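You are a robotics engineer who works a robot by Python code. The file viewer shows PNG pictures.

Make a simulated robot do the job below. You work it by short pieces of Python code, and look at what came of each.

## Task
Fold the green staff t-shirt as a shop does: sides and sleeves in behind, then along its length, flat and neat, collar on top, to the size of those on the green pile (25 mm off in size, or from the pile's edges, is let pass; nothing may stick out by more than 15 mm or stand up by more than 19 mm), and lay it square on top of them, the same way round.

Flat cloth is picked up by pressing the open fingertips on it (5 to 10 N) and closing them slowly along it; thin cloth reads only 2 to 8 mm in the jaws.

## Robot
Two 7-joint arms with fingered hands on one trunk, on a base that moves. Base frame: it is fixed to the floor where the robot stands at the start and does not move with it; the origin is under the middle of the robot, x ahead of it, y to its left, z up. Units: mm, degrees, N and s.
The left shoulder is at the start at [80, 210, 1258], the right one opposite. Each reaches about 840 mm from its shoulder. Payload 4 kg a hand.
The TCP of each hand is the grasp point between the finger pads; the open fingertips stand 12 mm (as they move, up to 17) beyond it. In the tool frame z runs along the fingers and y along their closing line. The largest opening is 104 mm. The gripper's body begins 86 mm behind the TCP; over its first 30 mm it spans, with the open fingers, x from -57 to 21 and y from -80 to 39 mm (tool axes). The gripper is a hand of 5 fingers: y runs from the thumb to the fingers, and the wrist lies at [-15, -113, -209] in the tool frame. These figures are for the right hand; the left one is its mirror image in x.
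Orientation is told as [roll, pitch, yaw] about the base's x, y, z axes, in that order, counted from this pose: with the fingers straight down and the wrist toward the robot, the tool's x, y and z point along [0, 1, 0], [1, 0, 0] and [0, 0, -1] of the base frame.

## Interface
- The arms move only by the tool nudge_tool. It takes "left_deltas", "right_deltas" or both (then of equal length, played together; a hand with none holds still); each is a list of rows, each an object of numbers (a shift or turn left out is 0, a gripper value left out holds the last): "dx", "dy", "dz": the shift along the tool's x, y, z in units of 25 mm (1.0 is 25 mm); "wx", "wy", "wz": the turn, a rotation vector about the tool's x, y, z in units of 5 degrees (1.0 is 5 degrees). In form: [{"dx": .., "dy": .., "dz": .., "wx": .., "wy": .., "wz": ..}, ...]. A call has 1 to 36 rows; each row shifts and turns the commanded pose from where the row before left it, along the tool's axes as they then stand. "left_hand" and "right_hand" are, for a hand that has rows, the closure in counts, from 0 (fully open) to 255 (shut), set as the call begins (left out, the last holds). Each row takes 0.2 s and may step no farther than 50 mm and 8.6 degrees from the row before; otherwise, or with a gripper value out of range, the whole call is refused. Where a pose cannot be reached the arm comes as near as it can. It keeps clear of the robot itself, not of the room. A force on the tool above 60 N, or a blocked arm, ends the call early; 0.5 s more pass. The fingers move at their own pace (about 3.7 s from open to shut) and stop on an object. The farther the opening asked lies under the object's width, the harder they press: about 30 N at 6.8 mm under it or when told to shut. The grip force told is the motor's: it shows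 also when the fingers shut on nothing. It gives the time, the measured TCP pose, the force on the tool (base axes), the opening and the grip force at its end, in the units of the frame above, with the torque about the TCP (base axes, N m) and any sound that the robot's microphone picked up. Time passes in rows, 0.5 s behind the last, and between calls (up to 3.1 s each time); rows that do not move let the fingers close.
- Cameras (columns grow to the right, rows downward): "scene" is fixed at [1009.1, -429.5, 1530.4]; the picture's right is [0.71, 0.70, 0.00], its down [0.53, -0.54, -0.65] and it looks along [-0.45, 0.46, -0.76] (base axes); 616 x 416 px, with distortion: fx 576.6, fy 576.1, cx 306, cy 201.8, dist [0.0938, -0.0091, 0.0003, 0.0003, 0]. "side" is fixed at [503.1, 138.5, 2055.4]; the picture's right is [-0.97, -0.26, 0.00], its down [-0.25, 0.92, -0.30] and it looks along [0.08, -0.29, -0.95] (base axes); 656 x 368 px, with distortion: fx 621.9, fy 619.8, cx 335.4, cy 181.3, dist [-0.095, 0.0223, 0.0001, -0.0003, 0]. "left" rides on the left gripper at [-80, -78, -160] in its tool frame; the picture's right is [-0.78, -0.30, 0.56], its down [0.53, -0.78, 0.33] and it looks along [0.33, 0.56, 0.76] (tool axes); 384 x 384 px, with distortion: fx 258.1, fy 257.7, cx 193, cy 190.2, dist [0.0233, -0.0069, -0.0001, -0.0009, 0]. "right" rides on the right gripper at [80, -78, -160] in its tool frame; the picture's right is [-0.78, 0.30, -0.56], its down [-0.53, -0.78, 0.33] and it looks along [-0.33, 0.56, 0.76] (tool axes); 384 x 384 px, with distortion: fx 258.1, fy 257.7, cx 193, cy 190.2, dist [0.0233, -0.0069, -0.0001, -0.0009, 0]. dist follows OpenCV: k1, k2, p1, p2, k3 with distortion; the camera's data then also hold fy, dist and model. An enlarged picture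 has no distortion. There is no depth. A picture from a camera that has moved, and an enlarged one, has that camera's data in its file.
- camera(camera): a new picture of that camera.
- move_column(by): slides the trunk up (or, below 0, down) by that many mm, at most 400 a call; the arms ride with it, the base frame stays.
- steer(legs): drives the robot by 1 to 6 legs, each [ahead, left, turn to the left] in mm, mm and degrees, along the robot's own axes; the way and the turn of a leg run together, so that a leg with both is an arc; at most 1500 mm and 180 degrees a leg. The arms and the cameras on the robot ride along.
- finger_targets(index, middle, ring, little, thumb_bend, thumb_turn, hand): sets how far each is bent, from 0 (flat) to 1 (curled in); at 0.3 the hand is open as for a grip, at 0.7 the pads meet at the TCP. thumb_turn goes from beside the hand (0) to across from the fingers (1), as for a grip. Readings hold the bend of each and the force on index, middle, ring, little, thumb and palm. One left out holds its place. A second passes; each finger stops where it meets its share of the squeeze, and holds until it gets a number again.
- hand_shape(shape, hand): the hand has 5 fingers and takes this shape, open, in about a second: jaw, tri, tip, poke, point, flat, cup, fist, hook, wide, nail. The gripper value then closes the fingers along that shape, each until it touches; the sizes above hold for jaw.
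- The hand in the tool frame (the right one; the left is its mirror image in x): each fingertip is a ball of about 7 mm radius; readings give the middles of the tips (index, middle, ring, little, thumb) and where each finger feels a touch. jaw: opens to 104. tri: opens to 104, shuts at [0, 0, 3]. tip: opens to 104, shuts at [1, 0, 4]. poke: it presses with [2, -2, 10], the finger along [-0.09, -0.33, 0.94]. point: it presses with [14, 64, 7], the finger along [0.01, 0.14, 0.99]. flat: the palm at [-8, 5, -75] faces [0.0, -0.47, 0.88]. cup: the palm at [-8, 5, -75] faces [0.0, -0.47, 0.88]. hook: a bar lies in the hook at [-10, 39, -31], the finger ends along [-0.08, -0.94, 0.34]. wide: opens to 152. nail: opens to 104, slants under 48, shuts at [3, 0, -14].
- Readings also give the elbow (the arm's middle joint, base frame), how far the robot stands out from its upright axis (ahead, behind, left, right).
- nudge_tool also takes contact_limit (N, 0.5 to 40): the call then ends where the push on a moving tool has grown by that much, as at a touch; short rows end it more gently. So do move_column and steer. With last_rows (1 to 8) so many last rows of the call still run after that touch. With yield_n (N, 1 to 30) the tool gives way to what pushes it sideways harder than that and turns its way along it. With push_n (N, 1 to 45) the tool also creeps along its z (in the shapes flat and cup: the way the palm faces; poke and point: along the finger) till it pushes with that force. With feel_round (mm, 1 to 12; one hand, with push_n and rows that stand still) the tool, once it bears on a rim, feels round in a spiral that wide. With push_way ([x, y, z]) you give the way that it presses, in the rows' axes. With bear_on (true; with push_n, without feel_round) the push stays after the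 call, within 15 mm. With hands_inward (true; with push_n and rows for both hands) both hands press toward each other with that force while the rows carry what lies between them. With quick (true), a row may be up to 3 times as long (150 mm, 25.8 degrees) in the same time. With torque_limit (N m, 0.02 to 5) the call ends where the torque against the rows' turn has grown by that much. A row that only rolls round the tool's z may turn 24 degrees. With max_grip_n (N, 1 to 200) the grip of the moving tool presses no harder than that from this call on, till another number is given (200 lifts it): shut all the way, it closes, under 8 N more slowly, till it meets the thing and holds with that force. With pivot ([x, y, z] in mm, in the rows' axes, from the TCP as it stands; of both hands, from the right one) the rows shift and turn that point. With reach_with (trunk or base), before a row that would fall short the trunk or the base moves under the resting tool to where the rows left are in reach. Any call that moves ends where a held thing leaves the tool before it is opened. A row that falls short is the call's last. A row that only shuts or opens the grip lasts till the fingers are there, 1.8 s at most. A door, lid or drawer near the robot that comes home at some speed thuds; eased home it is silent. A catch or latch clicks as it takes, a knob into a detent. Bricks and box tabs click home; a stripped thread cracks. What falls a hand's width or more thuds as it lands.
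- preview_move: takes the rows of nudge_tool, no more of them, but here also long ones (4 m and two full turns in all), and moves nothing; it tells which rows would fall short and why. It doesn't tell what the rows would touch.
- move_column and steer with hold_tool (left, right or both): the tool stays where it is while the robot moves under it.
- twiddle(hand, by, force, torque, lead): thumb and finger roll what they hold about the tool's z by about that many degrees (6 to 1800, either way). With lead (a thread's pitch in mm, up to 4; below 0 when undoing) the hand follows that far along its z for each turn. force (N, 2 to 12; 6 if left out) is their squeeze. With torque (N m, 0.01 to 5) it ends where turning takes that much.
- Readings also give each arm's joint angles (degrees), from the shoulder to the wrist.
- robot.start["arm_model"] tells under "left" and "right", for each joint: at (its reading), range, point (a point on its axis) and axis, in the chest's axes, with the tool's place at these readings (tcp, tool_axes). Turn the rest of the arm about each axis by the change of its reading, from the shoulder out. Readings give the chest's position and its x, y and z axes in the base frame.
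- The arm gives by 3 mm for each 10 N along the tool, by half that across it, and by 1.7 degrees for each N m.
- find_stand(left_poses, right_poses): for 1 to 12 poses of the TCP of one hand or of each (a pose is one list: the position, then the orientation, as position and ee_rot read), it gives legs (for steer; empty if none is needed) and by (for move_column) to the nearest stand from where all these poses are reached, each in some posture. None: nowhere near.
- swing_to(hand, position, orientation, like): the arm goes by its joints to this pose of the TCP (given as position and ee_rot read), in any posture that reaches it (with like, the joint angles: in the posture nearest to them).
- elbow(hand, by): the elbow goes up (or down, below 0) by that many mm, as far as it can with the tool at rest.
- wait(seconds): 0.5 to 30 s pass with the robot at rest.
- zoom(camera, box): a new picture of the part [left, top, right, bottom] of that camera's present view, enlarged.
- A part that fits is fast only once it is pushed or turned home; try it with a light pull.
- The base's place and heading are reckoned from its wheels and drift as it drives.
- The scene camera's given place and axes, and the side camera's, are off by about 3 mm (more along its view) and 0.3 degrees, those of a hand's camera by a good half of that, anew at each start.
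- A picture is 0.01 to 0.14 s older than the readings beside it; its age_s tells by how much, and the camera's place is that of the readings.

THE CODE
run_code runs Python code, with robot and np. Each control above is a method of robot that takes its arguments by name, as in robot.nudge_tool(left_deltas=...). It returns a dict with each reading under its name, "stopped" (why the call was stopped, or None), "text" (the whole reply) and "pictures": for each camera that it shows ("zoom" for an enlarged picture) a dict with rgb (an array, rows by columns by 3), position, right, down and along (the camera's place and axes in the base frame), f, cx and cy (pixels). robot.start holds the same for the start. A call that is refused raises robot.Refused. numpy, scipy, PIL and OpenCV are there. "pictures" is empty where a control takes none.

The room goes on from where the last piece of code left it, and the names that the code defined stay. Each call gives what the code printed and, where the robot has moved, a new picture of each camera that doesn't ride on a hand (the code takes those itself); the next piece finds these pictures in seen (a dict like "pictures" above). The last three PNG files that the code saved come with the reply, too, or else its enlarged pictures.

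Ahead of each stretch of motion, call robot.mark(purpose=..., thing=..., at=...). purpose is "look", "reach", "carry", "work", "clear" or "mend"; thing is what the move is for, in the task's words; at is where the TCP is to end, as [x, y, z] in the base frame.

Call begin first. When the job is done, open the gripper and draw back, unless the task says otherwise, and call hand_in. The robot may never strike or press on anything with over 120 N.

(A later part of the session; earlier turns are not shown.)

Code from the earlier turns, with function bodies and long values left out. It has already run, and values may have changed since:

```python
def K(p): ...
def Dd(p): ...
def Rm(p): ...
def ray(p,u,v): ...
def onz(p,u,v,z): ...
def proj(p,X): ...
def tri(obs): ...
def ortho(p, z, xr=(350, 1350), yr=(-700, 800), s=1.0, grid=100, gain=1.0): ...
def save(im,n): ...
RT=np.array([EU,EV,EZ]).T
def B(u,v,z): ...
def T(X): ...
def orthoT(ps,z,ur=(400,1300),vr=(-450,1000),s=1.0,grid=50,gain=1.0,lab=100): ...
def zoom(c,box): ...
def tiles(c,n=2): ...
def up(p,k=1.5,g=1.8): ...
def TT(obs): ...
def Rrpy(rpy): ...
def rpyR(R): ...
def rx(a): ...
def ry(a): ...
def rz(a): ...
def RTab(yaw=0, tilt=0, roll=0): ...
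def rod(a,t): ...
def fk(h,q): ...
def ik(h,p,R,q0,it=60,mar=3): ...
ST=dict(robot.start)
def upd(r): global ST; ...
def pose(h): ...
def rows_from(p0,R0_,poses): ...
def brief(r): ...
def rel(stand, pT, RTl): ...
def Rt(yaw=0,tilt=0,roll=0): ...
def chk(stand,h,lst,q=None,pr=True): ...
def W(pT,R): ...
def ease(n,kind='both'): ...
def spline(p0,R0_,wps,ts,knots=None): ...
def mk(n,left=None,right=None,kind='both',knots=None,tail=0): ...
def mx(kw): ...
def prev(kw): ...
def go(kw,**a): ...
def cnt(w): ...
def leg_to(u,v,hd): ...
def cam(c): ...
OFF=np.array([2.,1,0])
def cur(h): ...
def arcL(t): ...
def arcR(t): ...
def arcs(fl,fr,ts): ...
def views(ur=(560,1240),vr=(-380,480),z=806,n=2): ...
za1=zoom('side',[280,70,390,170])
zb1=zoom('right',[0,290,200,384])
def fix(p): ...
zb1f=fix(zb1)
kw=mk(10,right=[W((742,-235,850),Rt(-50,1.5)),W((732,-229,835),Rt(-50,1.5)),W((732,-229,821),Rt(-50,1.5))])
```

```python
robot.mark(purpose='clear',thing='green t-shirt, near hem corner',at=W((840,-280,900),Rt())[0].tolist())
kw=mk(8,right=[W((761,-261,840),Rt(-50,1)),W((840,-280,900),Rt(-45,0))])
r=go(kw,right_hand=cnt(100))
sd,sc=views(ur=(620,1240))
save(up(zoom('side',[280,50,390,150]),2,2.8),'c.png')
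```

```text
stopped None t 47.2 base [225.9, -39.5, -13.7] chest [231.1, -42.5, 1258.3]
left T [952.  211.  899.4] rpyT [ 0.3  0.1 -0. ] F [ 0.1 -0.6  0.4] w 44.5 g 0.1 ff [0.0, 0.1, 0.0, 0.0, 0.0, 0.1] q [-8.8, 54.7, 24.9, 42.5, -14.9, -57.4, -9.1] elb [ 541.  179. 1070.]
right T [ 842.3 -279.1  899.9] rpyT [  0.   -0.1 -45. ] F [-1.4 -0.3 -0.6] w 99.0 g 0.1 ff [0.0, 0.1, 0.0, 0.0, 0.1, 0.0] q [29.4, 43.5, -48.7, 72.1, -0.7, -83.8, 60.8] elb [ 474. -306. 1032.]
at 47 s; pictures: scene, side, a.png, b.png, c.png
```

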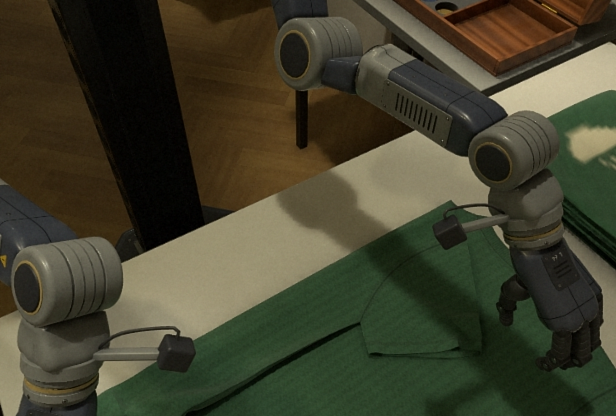

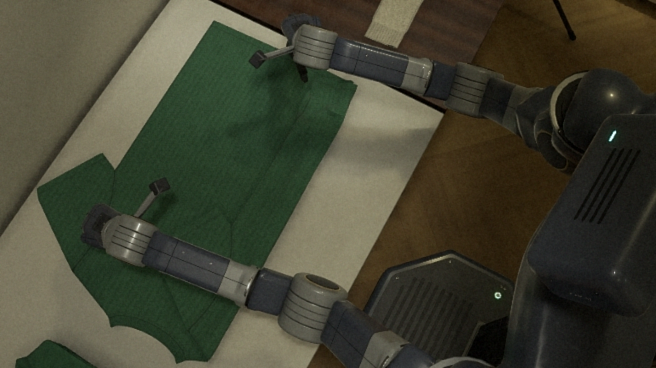

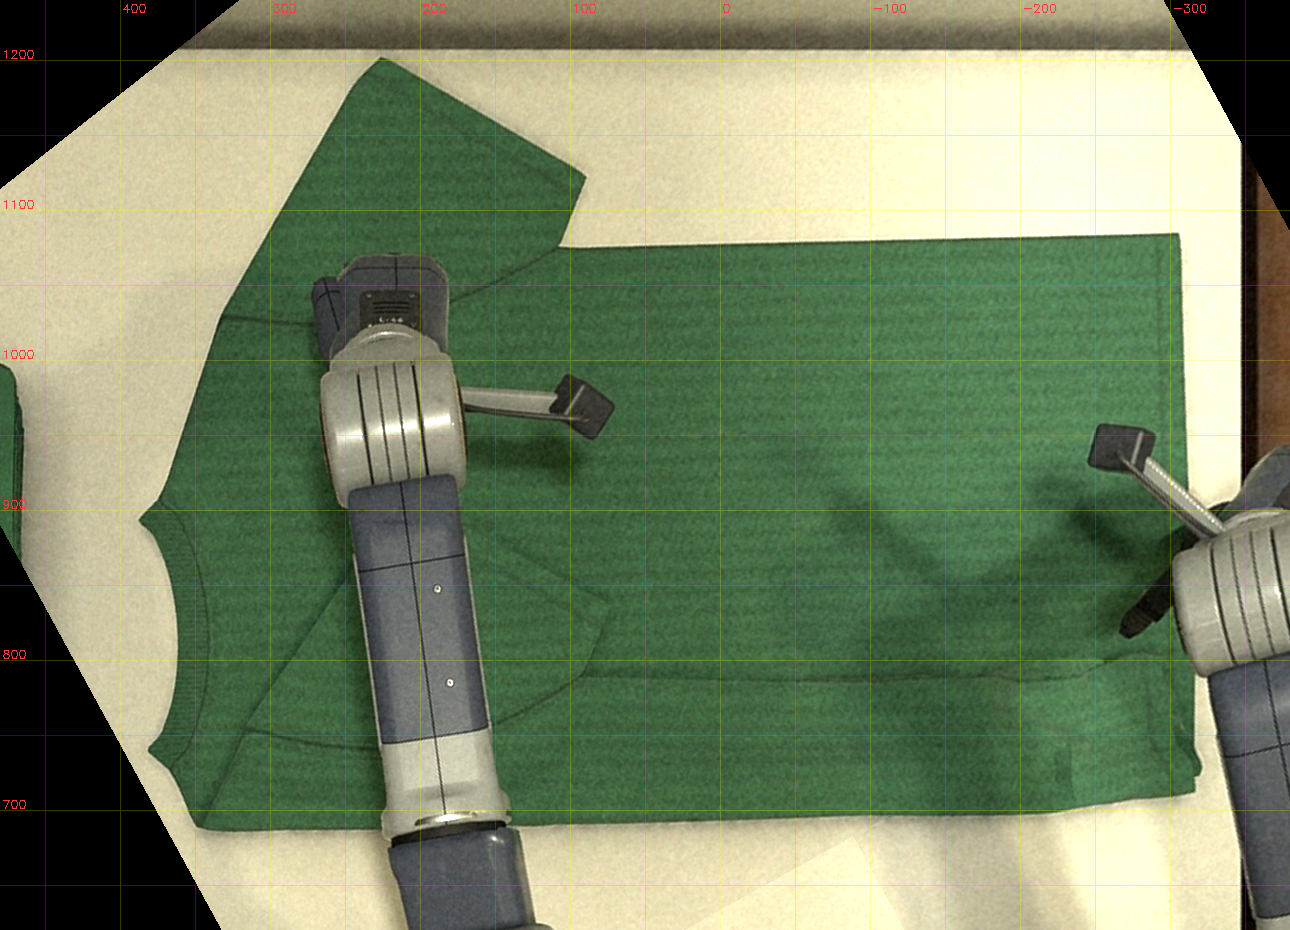

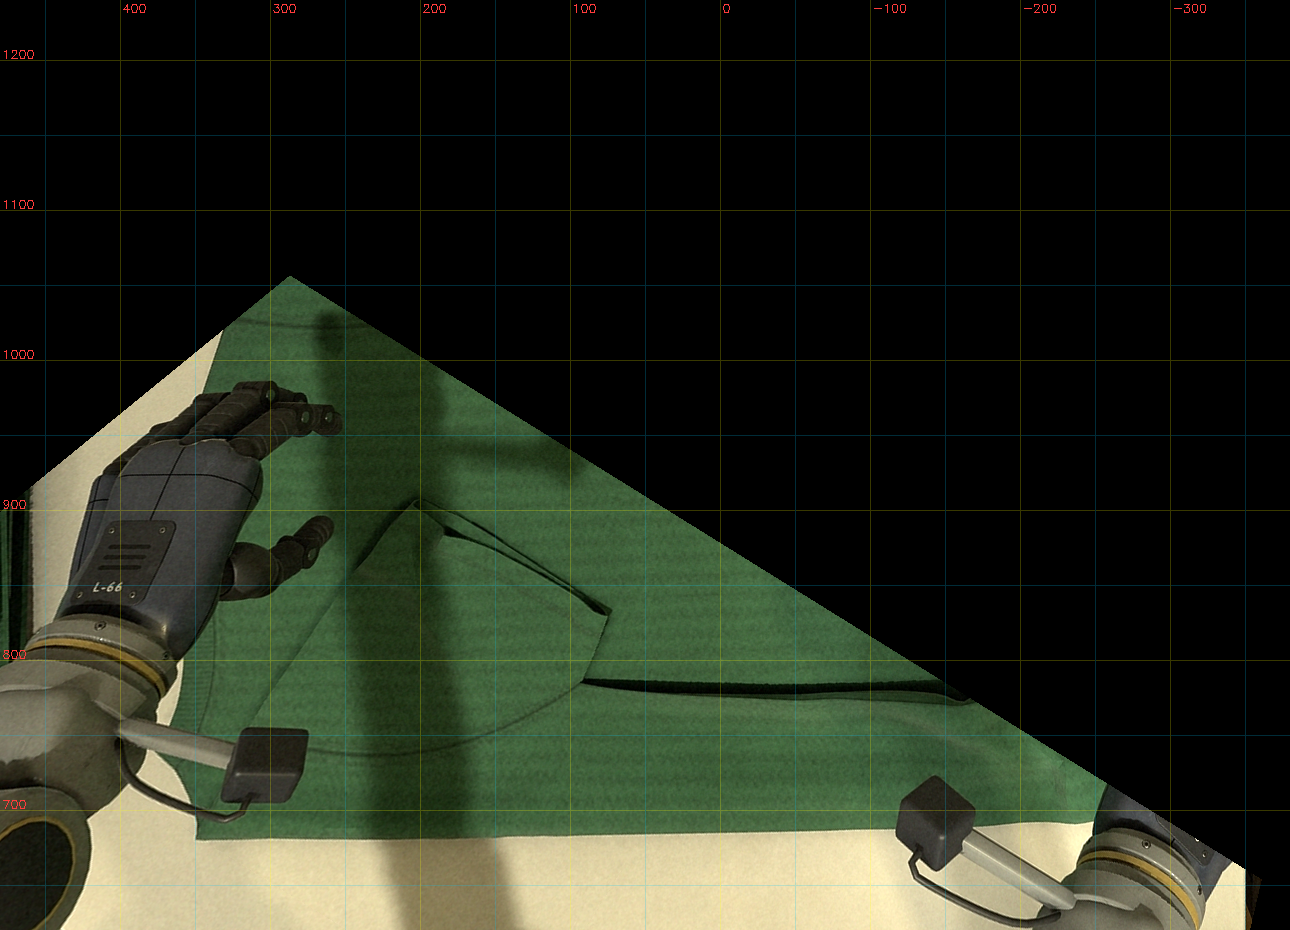

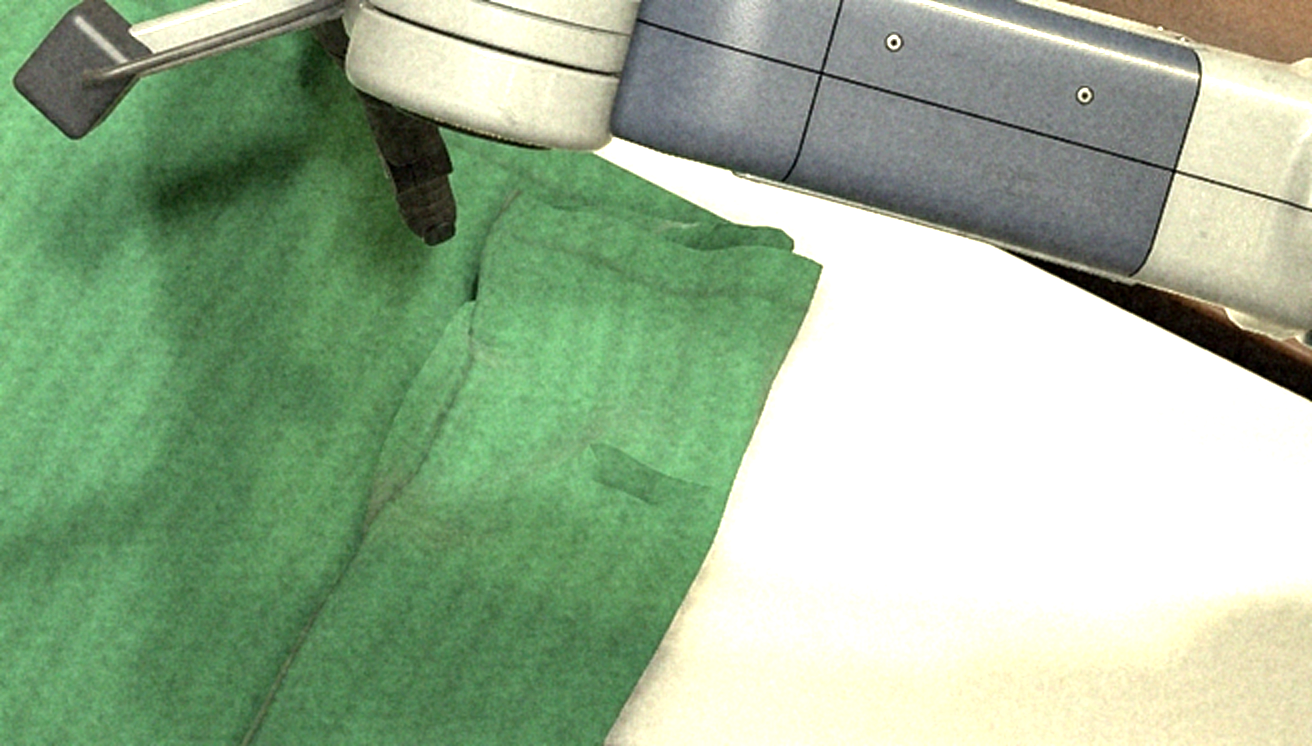

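```python
st=(420,10,0,1200)
chk(st,'left',[((1164,215,813),Rt(10)),((1090,215,930),Rt(8,5)),((963,212,970),Rt(4,12)),((840,210,925),Rt(0,18)),((780,207,832),Rt(-5,22)),((720,207,828),Rt(-5,10))])
chk(st,'right',[((1056,-272,813),Rt(0)),((975,-272,862),Rt(0,12)),((900,-275,826),Rt(0,22))])
robot.mark(purpose='reach',thing='green t-shirt, far sleeve and far hem corner',at=W((1164,215,822),Rt())[0].tolist())
x,y,h=ST['robot x, y, heading']
r=upd(robot.steer(legs=[[196,0,0]])); brief(r)
r=upd(robot.move_column(by=-55)); brief(r); print(r['stands out'])
pl=cam('left'); pr=cam('right')
save(np.hstack([up(pl,2,1.6),up(pr,2,1.4)]),'c.png')
```

```text
left [1164  215  813] err 0.0 q [  4.  59. -19.  27.   5. -50.  20.] elb [ 744.  243. 1030.]
left [1090  215  930] err 0.0 q [ 11.  46. -21.  73.   4. -76.  18.] elb [696. 268. 980.]
left [963 212 970] err 0.0 q [ 19.  27. -24. 111.   2. -87.  12.] elb [610. 268. 925.]
left [840 210 925] err 0.0 q [ 28. -13. -23. 134.   1. -68.  -7.] elb [421. 189. 911.]
left [780 207 832] err 0.0 q [ 16. -39.  -2. 126.  29. -33. -36.] elb [300. 165. 980.]
left [720 207 828] err 0.0 q [ 17. -46.  -2. 134.  20. -45. -30.] elb [ 278.  153. 1006.]
right [1056 -272  813] err 0.0 q [ 24.  36. -21.  66.  15. -64.  -4.] elb [ 645. -272.  948.]
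right [ 975 -272  862] err 0.0 q [ 33.  16. -21.  98.  15. -65. -10.] elb [ 549. -242.  907.]
right [ 900 -275  826] err 0.0 q [ 39.  -8. -14. 108.  28. -48. -35.] elb [ 446. -164.  906.]
stopped None t 49.6 base [422.5, -87.9, -13.6] chest [428.6, -90.3, 1258.3]
left T [1154.9  212.   899.7] rpyT [0.3 0.1 0.1] F [-0.   0.2  0.2] w 44.3 g 0.0 ff [0.1, 0.0, 0.0, 0.0, 0.1, 0.0] q [-8.8, 54.7, 24.9, 42.5, -14.9, -57.5, -9.1] elb [ 744.  179. 1070.]
right T [1045.6 -278.3  900. ] rpyT [  0.   -0.2 -44.9] F [-1.8 -0.3 -0.8] w 99.0 g 0.1 ff [0.0, 0.0, 0.1, 0.0, 0.0, 0.1] q [29.4, 43.4, -48.8, 72.2, -0.8, -83.8, 60.9] elb [ 677. -306. 1031.]
stopped None t 50.9 base [422.4, -87.9, -13.6] chest [428.2, -90.2, 1202.7]
left T [1155.   211.9  845. ] rpyT [ 0.3  0.1 -0. ] F [1.6 0.5 1.1] w 44.3 g 0.0 ff [0.0, 0.0, 0.0, 0.0, 0.1, 0.1] q [-8.9, 54.9, 25.2, 42.4, -15.1, -57.5, -9.2] elb [ 744.  179. 1015.]
right T [1045.6 -278.1  845.7] rpyT [  0.   -0.2 -44.9] F [-2.3 -0.  -0.2] w 99.0 g 0.2 ff [0.1, 0.0, 0.0, 0.1, 0.0, 0.1] q [29.4, 43.6, -48.9, 72.2, -0.6, -83.9, 61.0] elb [ 678. -306.  977.]
[790.0, 270.0, 280.0, 390.0]
at 51 s; pictures: scene, side, c.png
```

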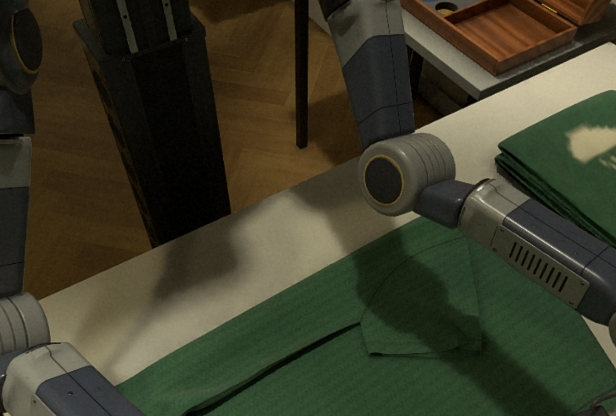

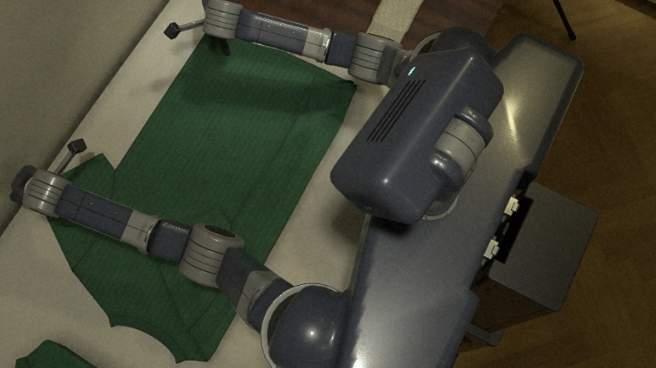

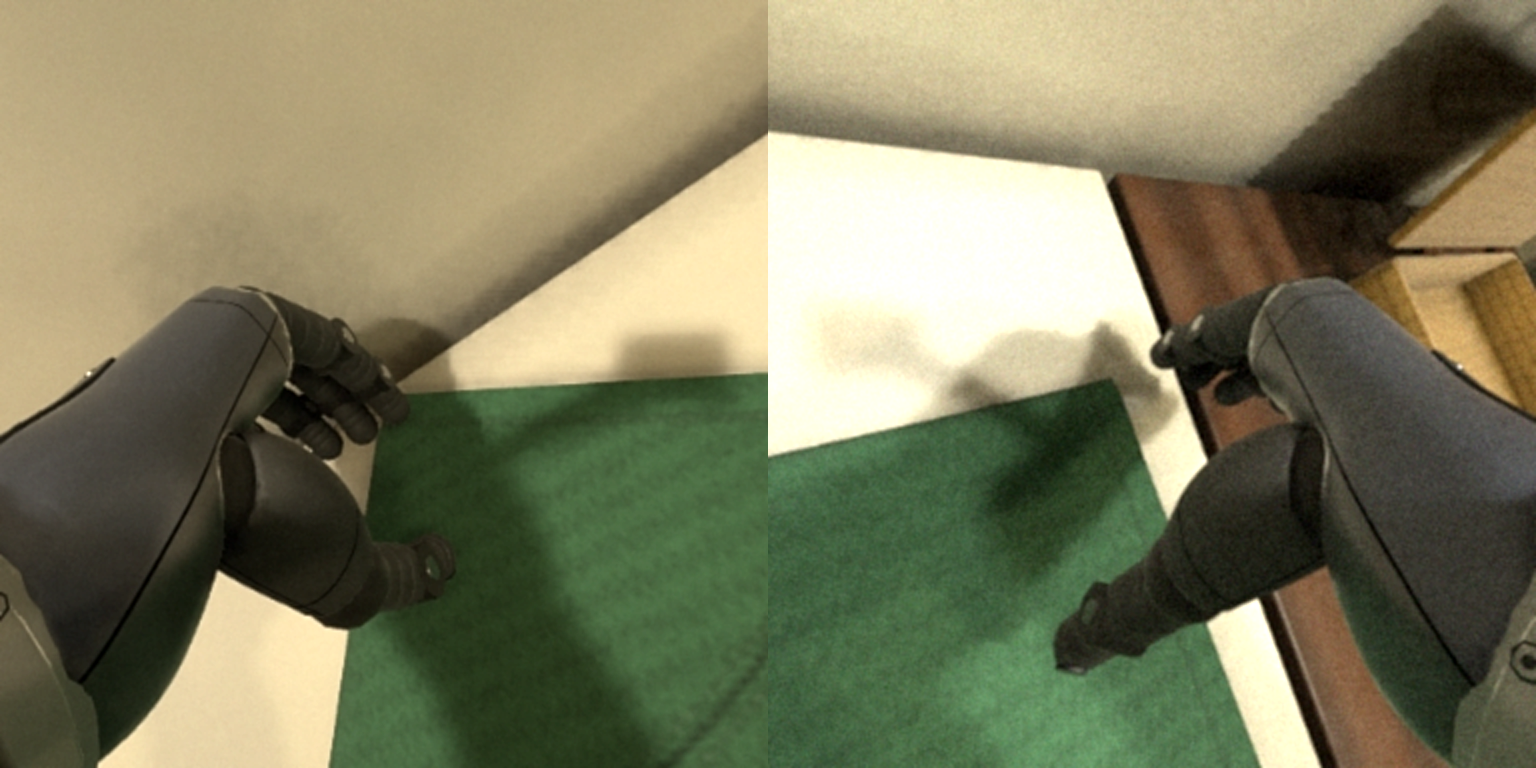

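```python
print('hem corner',np.round(T(onz(pr,(1113-768)/2,378/2,802.5)),1),'table corner',np.round(T(onz(pr,(1101-768)/2,170/2,800)),1))
print('side cam table corner at start: u 1208 v -348')
save(orthoT([pl],802,ur=(1020,1260),vr=(60,340),s=3,gain=1.5,grid=20,lab=20),'a.png')
save(orthoT([pr],802,ur=(1000,1240),vr=(-400,-120),s=3,gain=1.2,grid=20,lab=20),'b.png')
```

```text
hem corner [1095.  -310.1  802.5] table corner [1219.3 -353.5  800. ]
side cam table corner at start: u 1208 v -348
at 51 s; pictures: a.png, b.png
```

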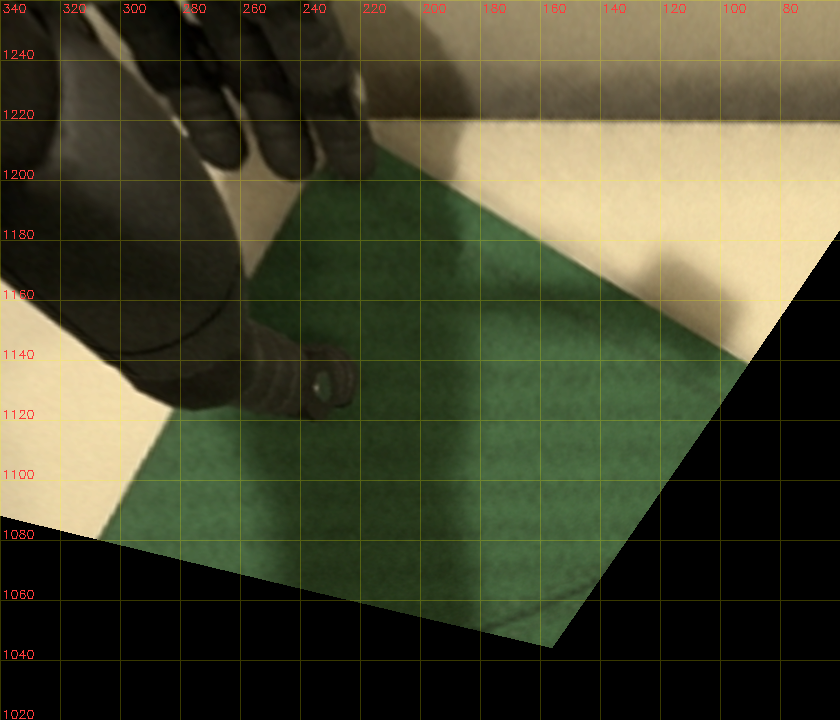

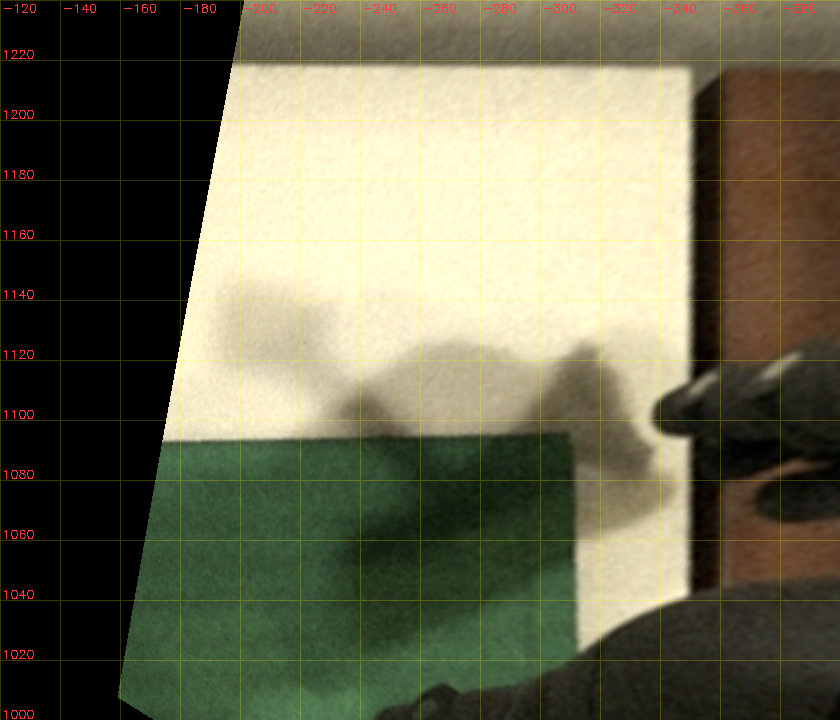

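```python
OFF=np.array([10.,-2,0])
robot.mark(purpose='reach',thing='green t-shirt, far sleeve tip and far hem corner',at=W((1168,217,813),Rt())[0].tolist())
kw=mk(12,left=[W((1165,216,832),Rt(8)),W((1168,217,820),Rt(10))],right=[W((1054,-277,833),Rt(-3)),W((1056.5,-277,820),Rt(0))],knots=np.array([0,.75,1]),tail=2); prev(kw)
r=go(kw,left_hand=cnt(30),right_hand=cnt(30))
save(np.hstack([up(zoom('left',[100,120,300,320]),2,1.8),up(zoom('right',[90,120,290,320]),2,1.6)]),'b.png')
```

```text
left_deltas 14 max mm 4.1 max deg 1.2
right_deltas 14 max mm 4.4 max deg 6.3
every row is in reach
left fingertips at the last pose, as now bent (base frame): [[1225.0, -75.0, 816.0], [1226.0, -58.0, 816.0], [1227.0, -42.0, 820.0], [1230.0, -27.0, 832.0], [1165.0, -66.0, 817.0]]
right fingertips at the last pose, as now bent (base frame): [[1028.0, -530.0, 816.0], [1024.0, -546.0, 815.0], [1020.0, -563.0, 819.0], [1015.0, -577.0, 838.0], [914.0, -509.0, 817.0]]
stopped None t 53.8 base [422.4, -87.9, -13.6] chest [428.3, -90.4, 1202.9]
left T [1178.4  214.8  820. ] rpyT [-0.1  0.2  9.9] F [-0.2 -0.1  0.8] w 29.8 g 0.0 ff [0.1, 0.0, 0.1, 0.0, 0.1, 0.1] q [-6.8, 60.1, 22.9, 27.0, -24.8, -48.6, 8.6] elb [ 762.  186. 1037.]
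right T [1066.2 -279.5  819. ] rpyT [-0.   0.2 -0.1] F [-2.2  0.9  0.4] w 31.7 g 0.1 ff [0.1, 0.0, 0.0, 0.0, 0.0, 0.0] q [40.3, 44.4, -52.1, 66.8, 29.1, -59.7, 7.7] elb [ 657. -339.  980.]
at 54 s; pictures: scene, side, b.png
```

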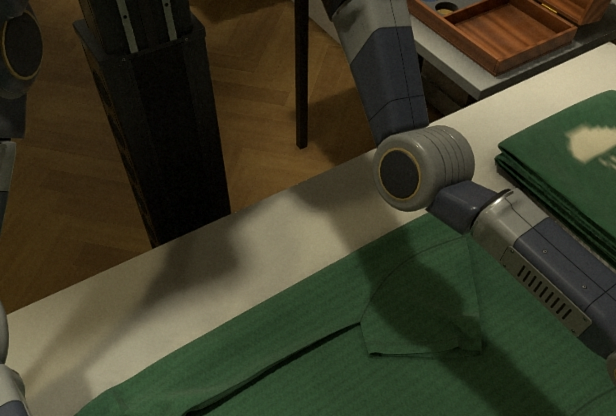

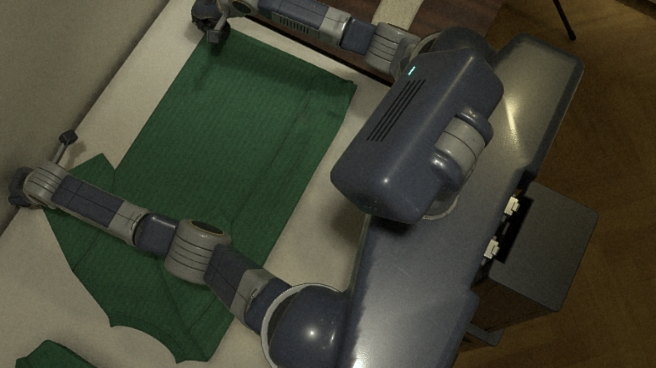

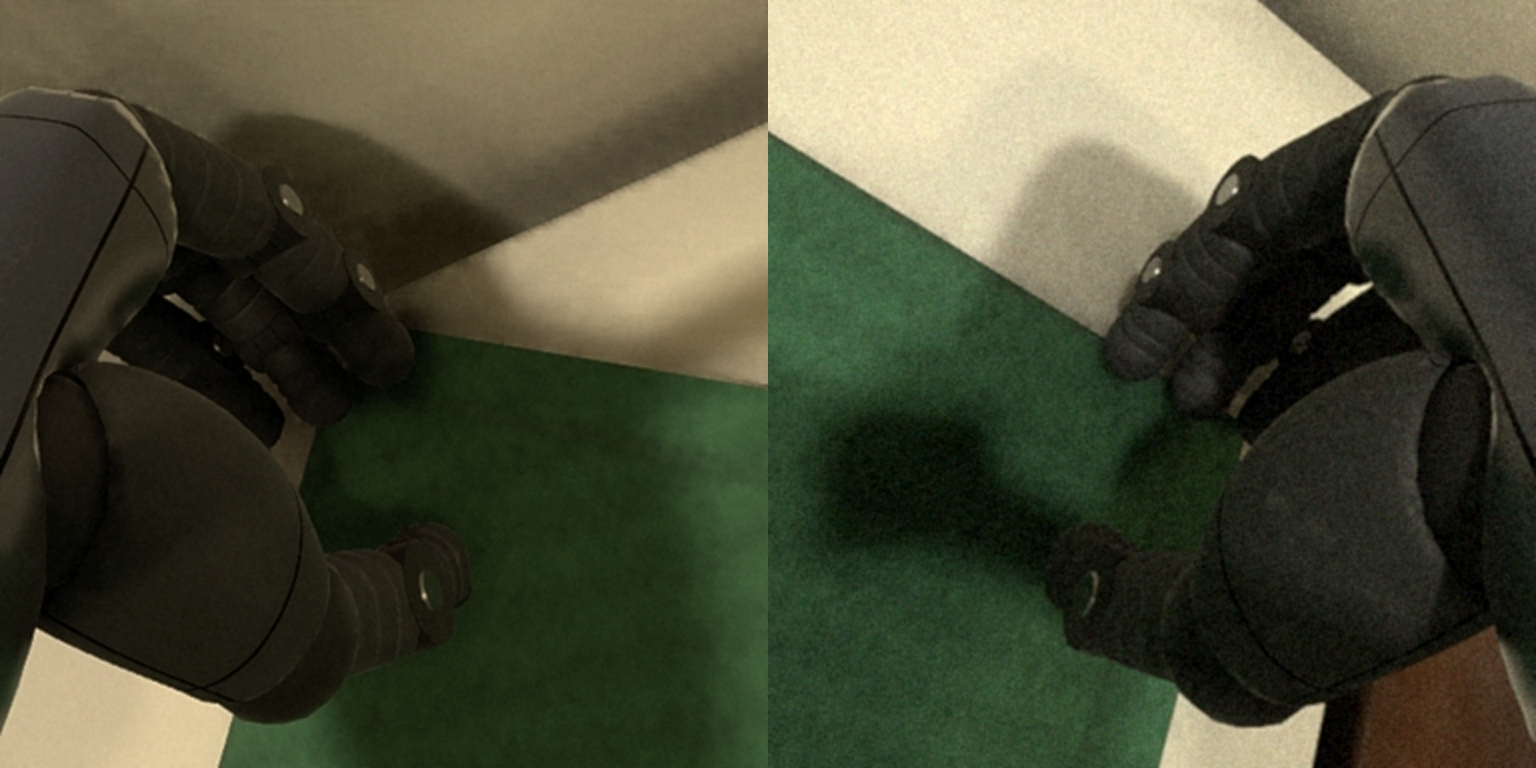

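```python
rows=[{'dz':0.1}]+[{} for _ in range(6)]
r=go(dict(left_deltas=rows,right_deltas=rows),push_n=7)
if min(r['left_wrist_force'][2],r['right_wrist_force'][2])>4.5:
    rows=[{'dy':-2.5/25} for _ in range(6)]+[{} for _ in range(4)]
    r=go(dict(left_deltas=rows,right_deltas=rows),left_hand=255,right_hand=255,push_n=7)
    print(r['left_fingertips'],r['right_fingertips'])
save(np.hstack([up(zoom('left',[120,140,300,320]),2,2.2),up(zoom('right',[90,140,270,320]),2,1.8)]),'b.png')
```

```text
stopped None t 55.7 base [422.4, -87.9, -13.6] chest [426.4, -89.7, 1203.0]
left T [1178.9  215.7  813.7] rpyT [-0.2 -0.4 10. ] F [0.3 0.8 7. ] w 28.3 g 0.0 ff [0.0, 0.0, 0.0, 0.0, 0.1, 0.0] q [-6.4, 60.1, 22.6, 25.2, -25.2, -46.5, 9.4] elb [ 762.  188. 1038.]
right T [1067.2 -279.3  812.1] rpyT [ 0.  -0.2 -0.1] F [-0.3  0.3  7.1] w 23.0 g 1.5 ff [0.1, 0.0, 0.0, 0.0, 0.0, 0.1] q [39.9, 44.0, -52.0, 65.4, 28.8, -58.0, 7.4] elb [ 656. -336.  979.]
stopped None t 58.2 base [422.4, -87.9, -13.6] chest [426.3, -89.8, 1202.9]
left T [1163.8  212.8  812.5] rpyT [-0.2 -0.4 10. ] F [-1.6 -2.1  6.7] w 0.6 g 30.0 ff [0.1, 0.0, 0.0, 0.1, 0.1, 0.0] q [-8.6, 55.6, 23.3, 33.6, -23.6, -49.8, 7.8] elb [ 746.  181. 1018.]
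right T [1052.5 -280.2  812.9] rpyT [ 0.  -0.4 -0.1] F [-2.  -0.4  7. ] w 3.6 g 30.2 ff [0.1, 0.0, 0.1, 0.1, 0.1, 0.0] q [42.5, 41.4, -52.5, 69.7, 27.5, -59.5, 7.1] elb [ 642. -336.  970.]
[[-6.2, 15.5, 3.3], [9.2, -3.3, 1.0], [27.1, 4.9, 0.3], [41.8, 7.1, -12.4], [-5.3, 5.3, 0.1]] [[7.4, 10.7, 4.1], [-10.8, 9.0, 3.1], [-28.8, 3.9, 1.0], [-42.9, 5.7, -12.0], [0.9, 0.8, -1.1]]
at 58 s; pictures: scene, side, b.png
```

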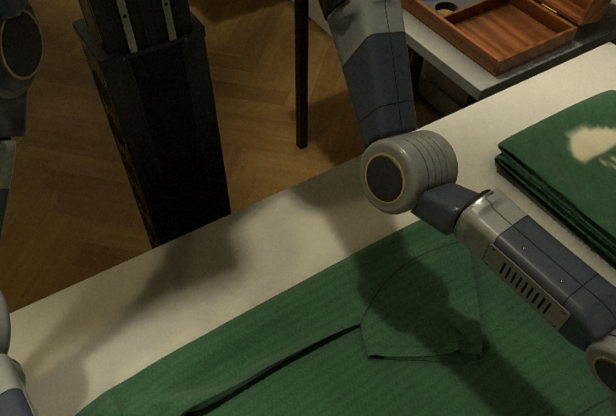

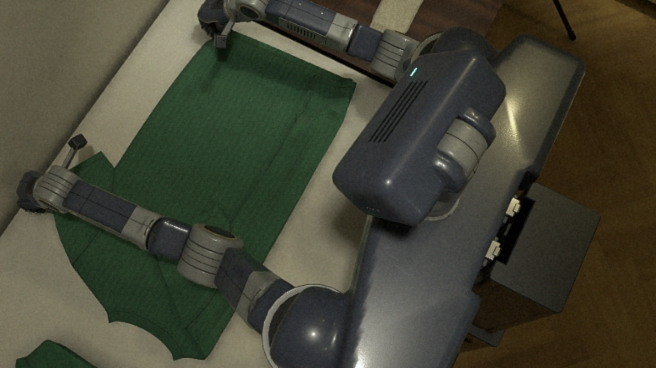

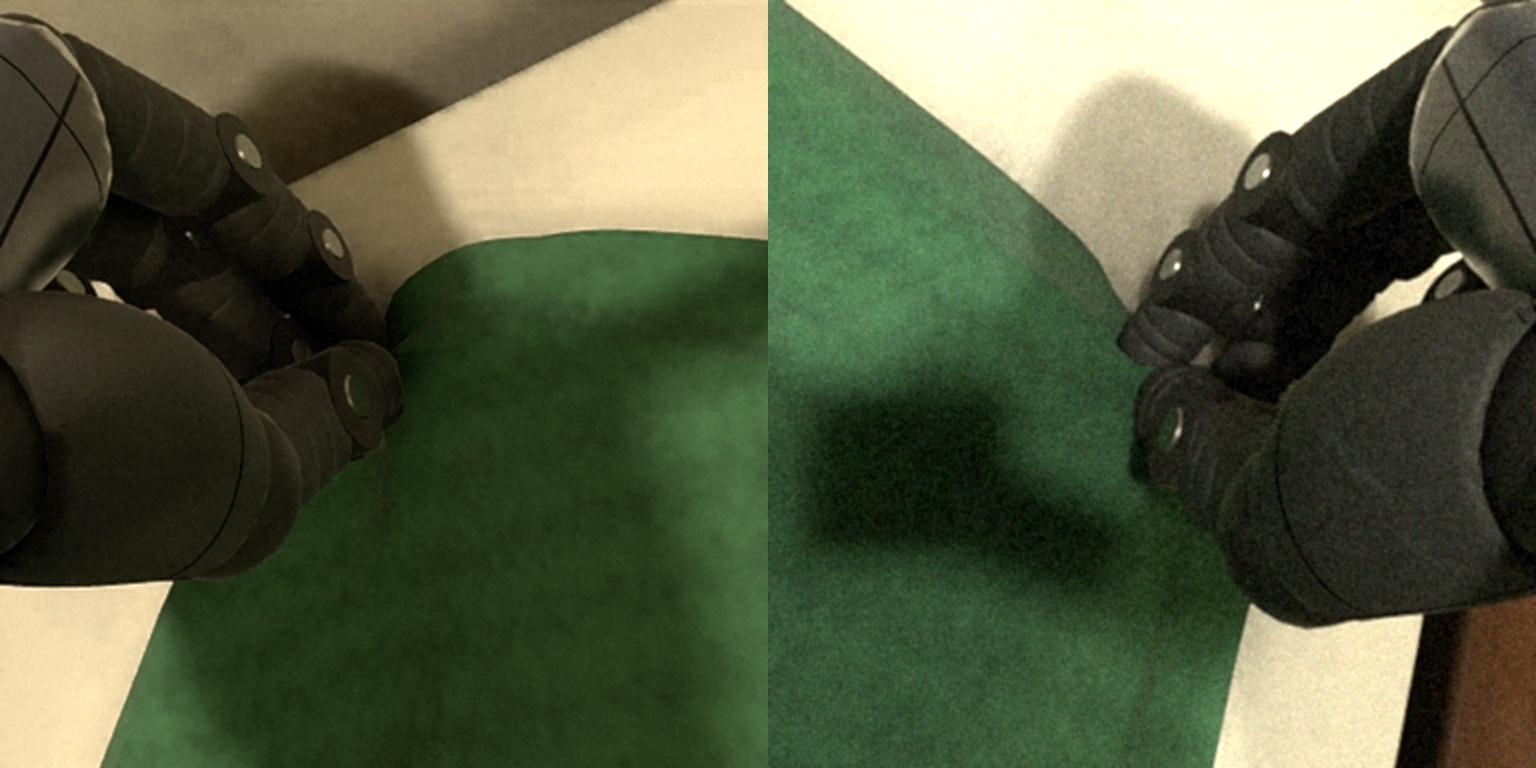

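```python
pL0,_=cur('left'); pR0,_=cur('right'); print(pL0,pR0)
def arcL(t):
    th=np.pi*t; return (965-(-(pL0[0]-965)+12*t)*np.cos(th)*1,pL0[1]-8*t,813+20*t+160*np.sin(th)),Rt(10-15*t,22*t)
def arcR(t):
    th=np.pi*t; return (977+((pR0[0]-977)+5*t)*np.cos(th),pR0[1]-3*t,813+13*t+52*np.sin(th)),Rt(0,22*t)
for t in (0,.1,.5,1): print(np.round(arcL(t)[0]),np.round(arcR(t)[0]))
prev(arcs(arcL,arcR,np.linspace(0,1,25)[1:]))
robot.mark(purpose='work',thing='green t-shirt, far side and sleeve',at=W(*arcL(1))[0].tolist())
r=go(arcs(arcL,arcR,0.16*ease(8)))
print(r['left_fingertips'],r['right_fingertips'])
save(np.hstack([up(cam('left'),2,1.8),up(cam('right'),2,1.5)]),'b.png')
```

```text
[1153.78782704  214.82286916  812.5       ] [1042.49074404 -278.17081165  812.9       ]
[1154.  215.  813.] [1042. -278.  813.]
[1143.  214.  864.] [1040. -278.  830.]
[965. 211. 983.] [ 977. -280.  872.]
[788. 207. 833.] [ 907. -281.  826.]
left_deltas 24 max mm 24.2 max deg 1.1
right_deltas 24 max mm 8.9 max deg 0.9
every row is in reach
left fingertips at the last pose, as now bent (base frame): [[836.0, -1.0, 834.0], [821.0, 22.0, 830.0], [836.0, 35.0, 833.0], [839.0, 50.0, 845.0], [831.0, 4.0, 838.0]]
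right fingertips at the last pose, as now bent (base frame): [[837.0, -486.0, 822.0], [831.0, -502.0, 822.0], [820.0, -517.0, 822.0], [814.0, -531.0, 835.0], [824.0, -488.0, 823.0]]
stopped None t 61.8 base [422.4, -87.9, -13.6] chest [428.1, -90.4, 1202.9]
left T [1139.   211.5  889. ] rpyT [-0.1 -3.   8. ] F [ 1.  -0.5  0.7] w 0.0 g 0.2 ff [0.0, 0.1, 0.0, 0.1, 0.0, 0.0] q [-12.7, 51.0, 23.4, 56.8, -18.9, -64.4, 0.7] elb [ 728.  167. 1000.]
right T [1044.8 -279.7  835.4] rpyT [-0.1 -3.  -0.1] F [-1.  -0.  -0.1] w 1.3 g 29.9 ff [0.0, 0.1, 0.0, 0.1, 0.1, 0.0] q [45.3, 39.4, -52.3, 76.7, 25.9, -61.7, 7.3] elb [ 630. -336.  963.]
[[-6.8, 6.5, 6.0], [11.1, 3.5, 4.3], [27.3, 4.9, -0.3], [42.2, 6.6, -11.6], [0.8, -5.7, 2.1]] [[5.5, 10.8, 4.8], [-11.0, 9.0, 4.1], [-27.7, 4.0, 1.4], [-42.5, 3.8, -12.7], [0.9, 0.8, -1.1]]
at 62 s; pictures: scene, side, b.png
```

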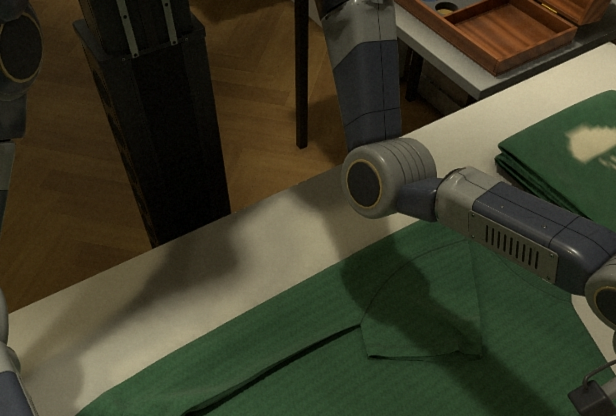

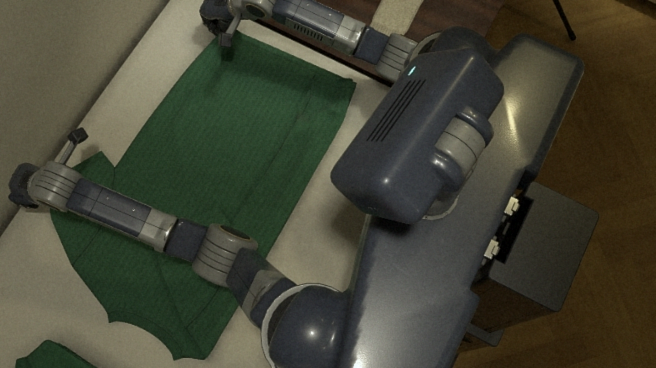

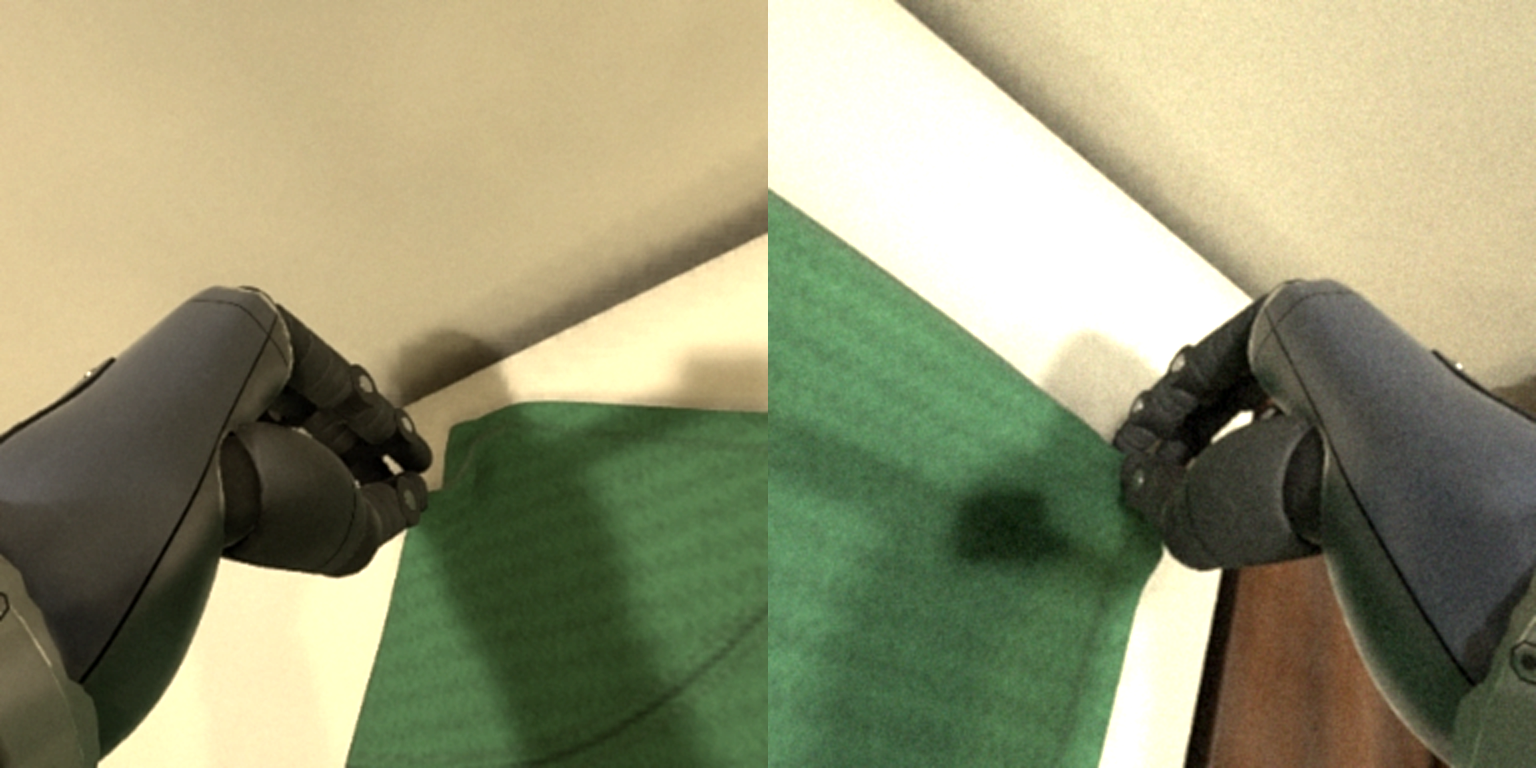

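```python
zl=zoom('left',[170,170,320,320]); zr=zoom('right',[100,170,250,320])
save(np.hstack([up(zl,2,2.2),up(zr,2,1.8)]),'b.png')
save(orthoT([fix(cam('left')),fix(zl)],804,ur=(1020,1240),vr=(60,340),s=3.5,gain=1.8,grid=20,lab=20),'a.png')
save(up(zoom('side',[150,0,290,100]),2,2.8),'c.png')
```

```text
at 62 s; pictures: b.png, a.png, c.png
```

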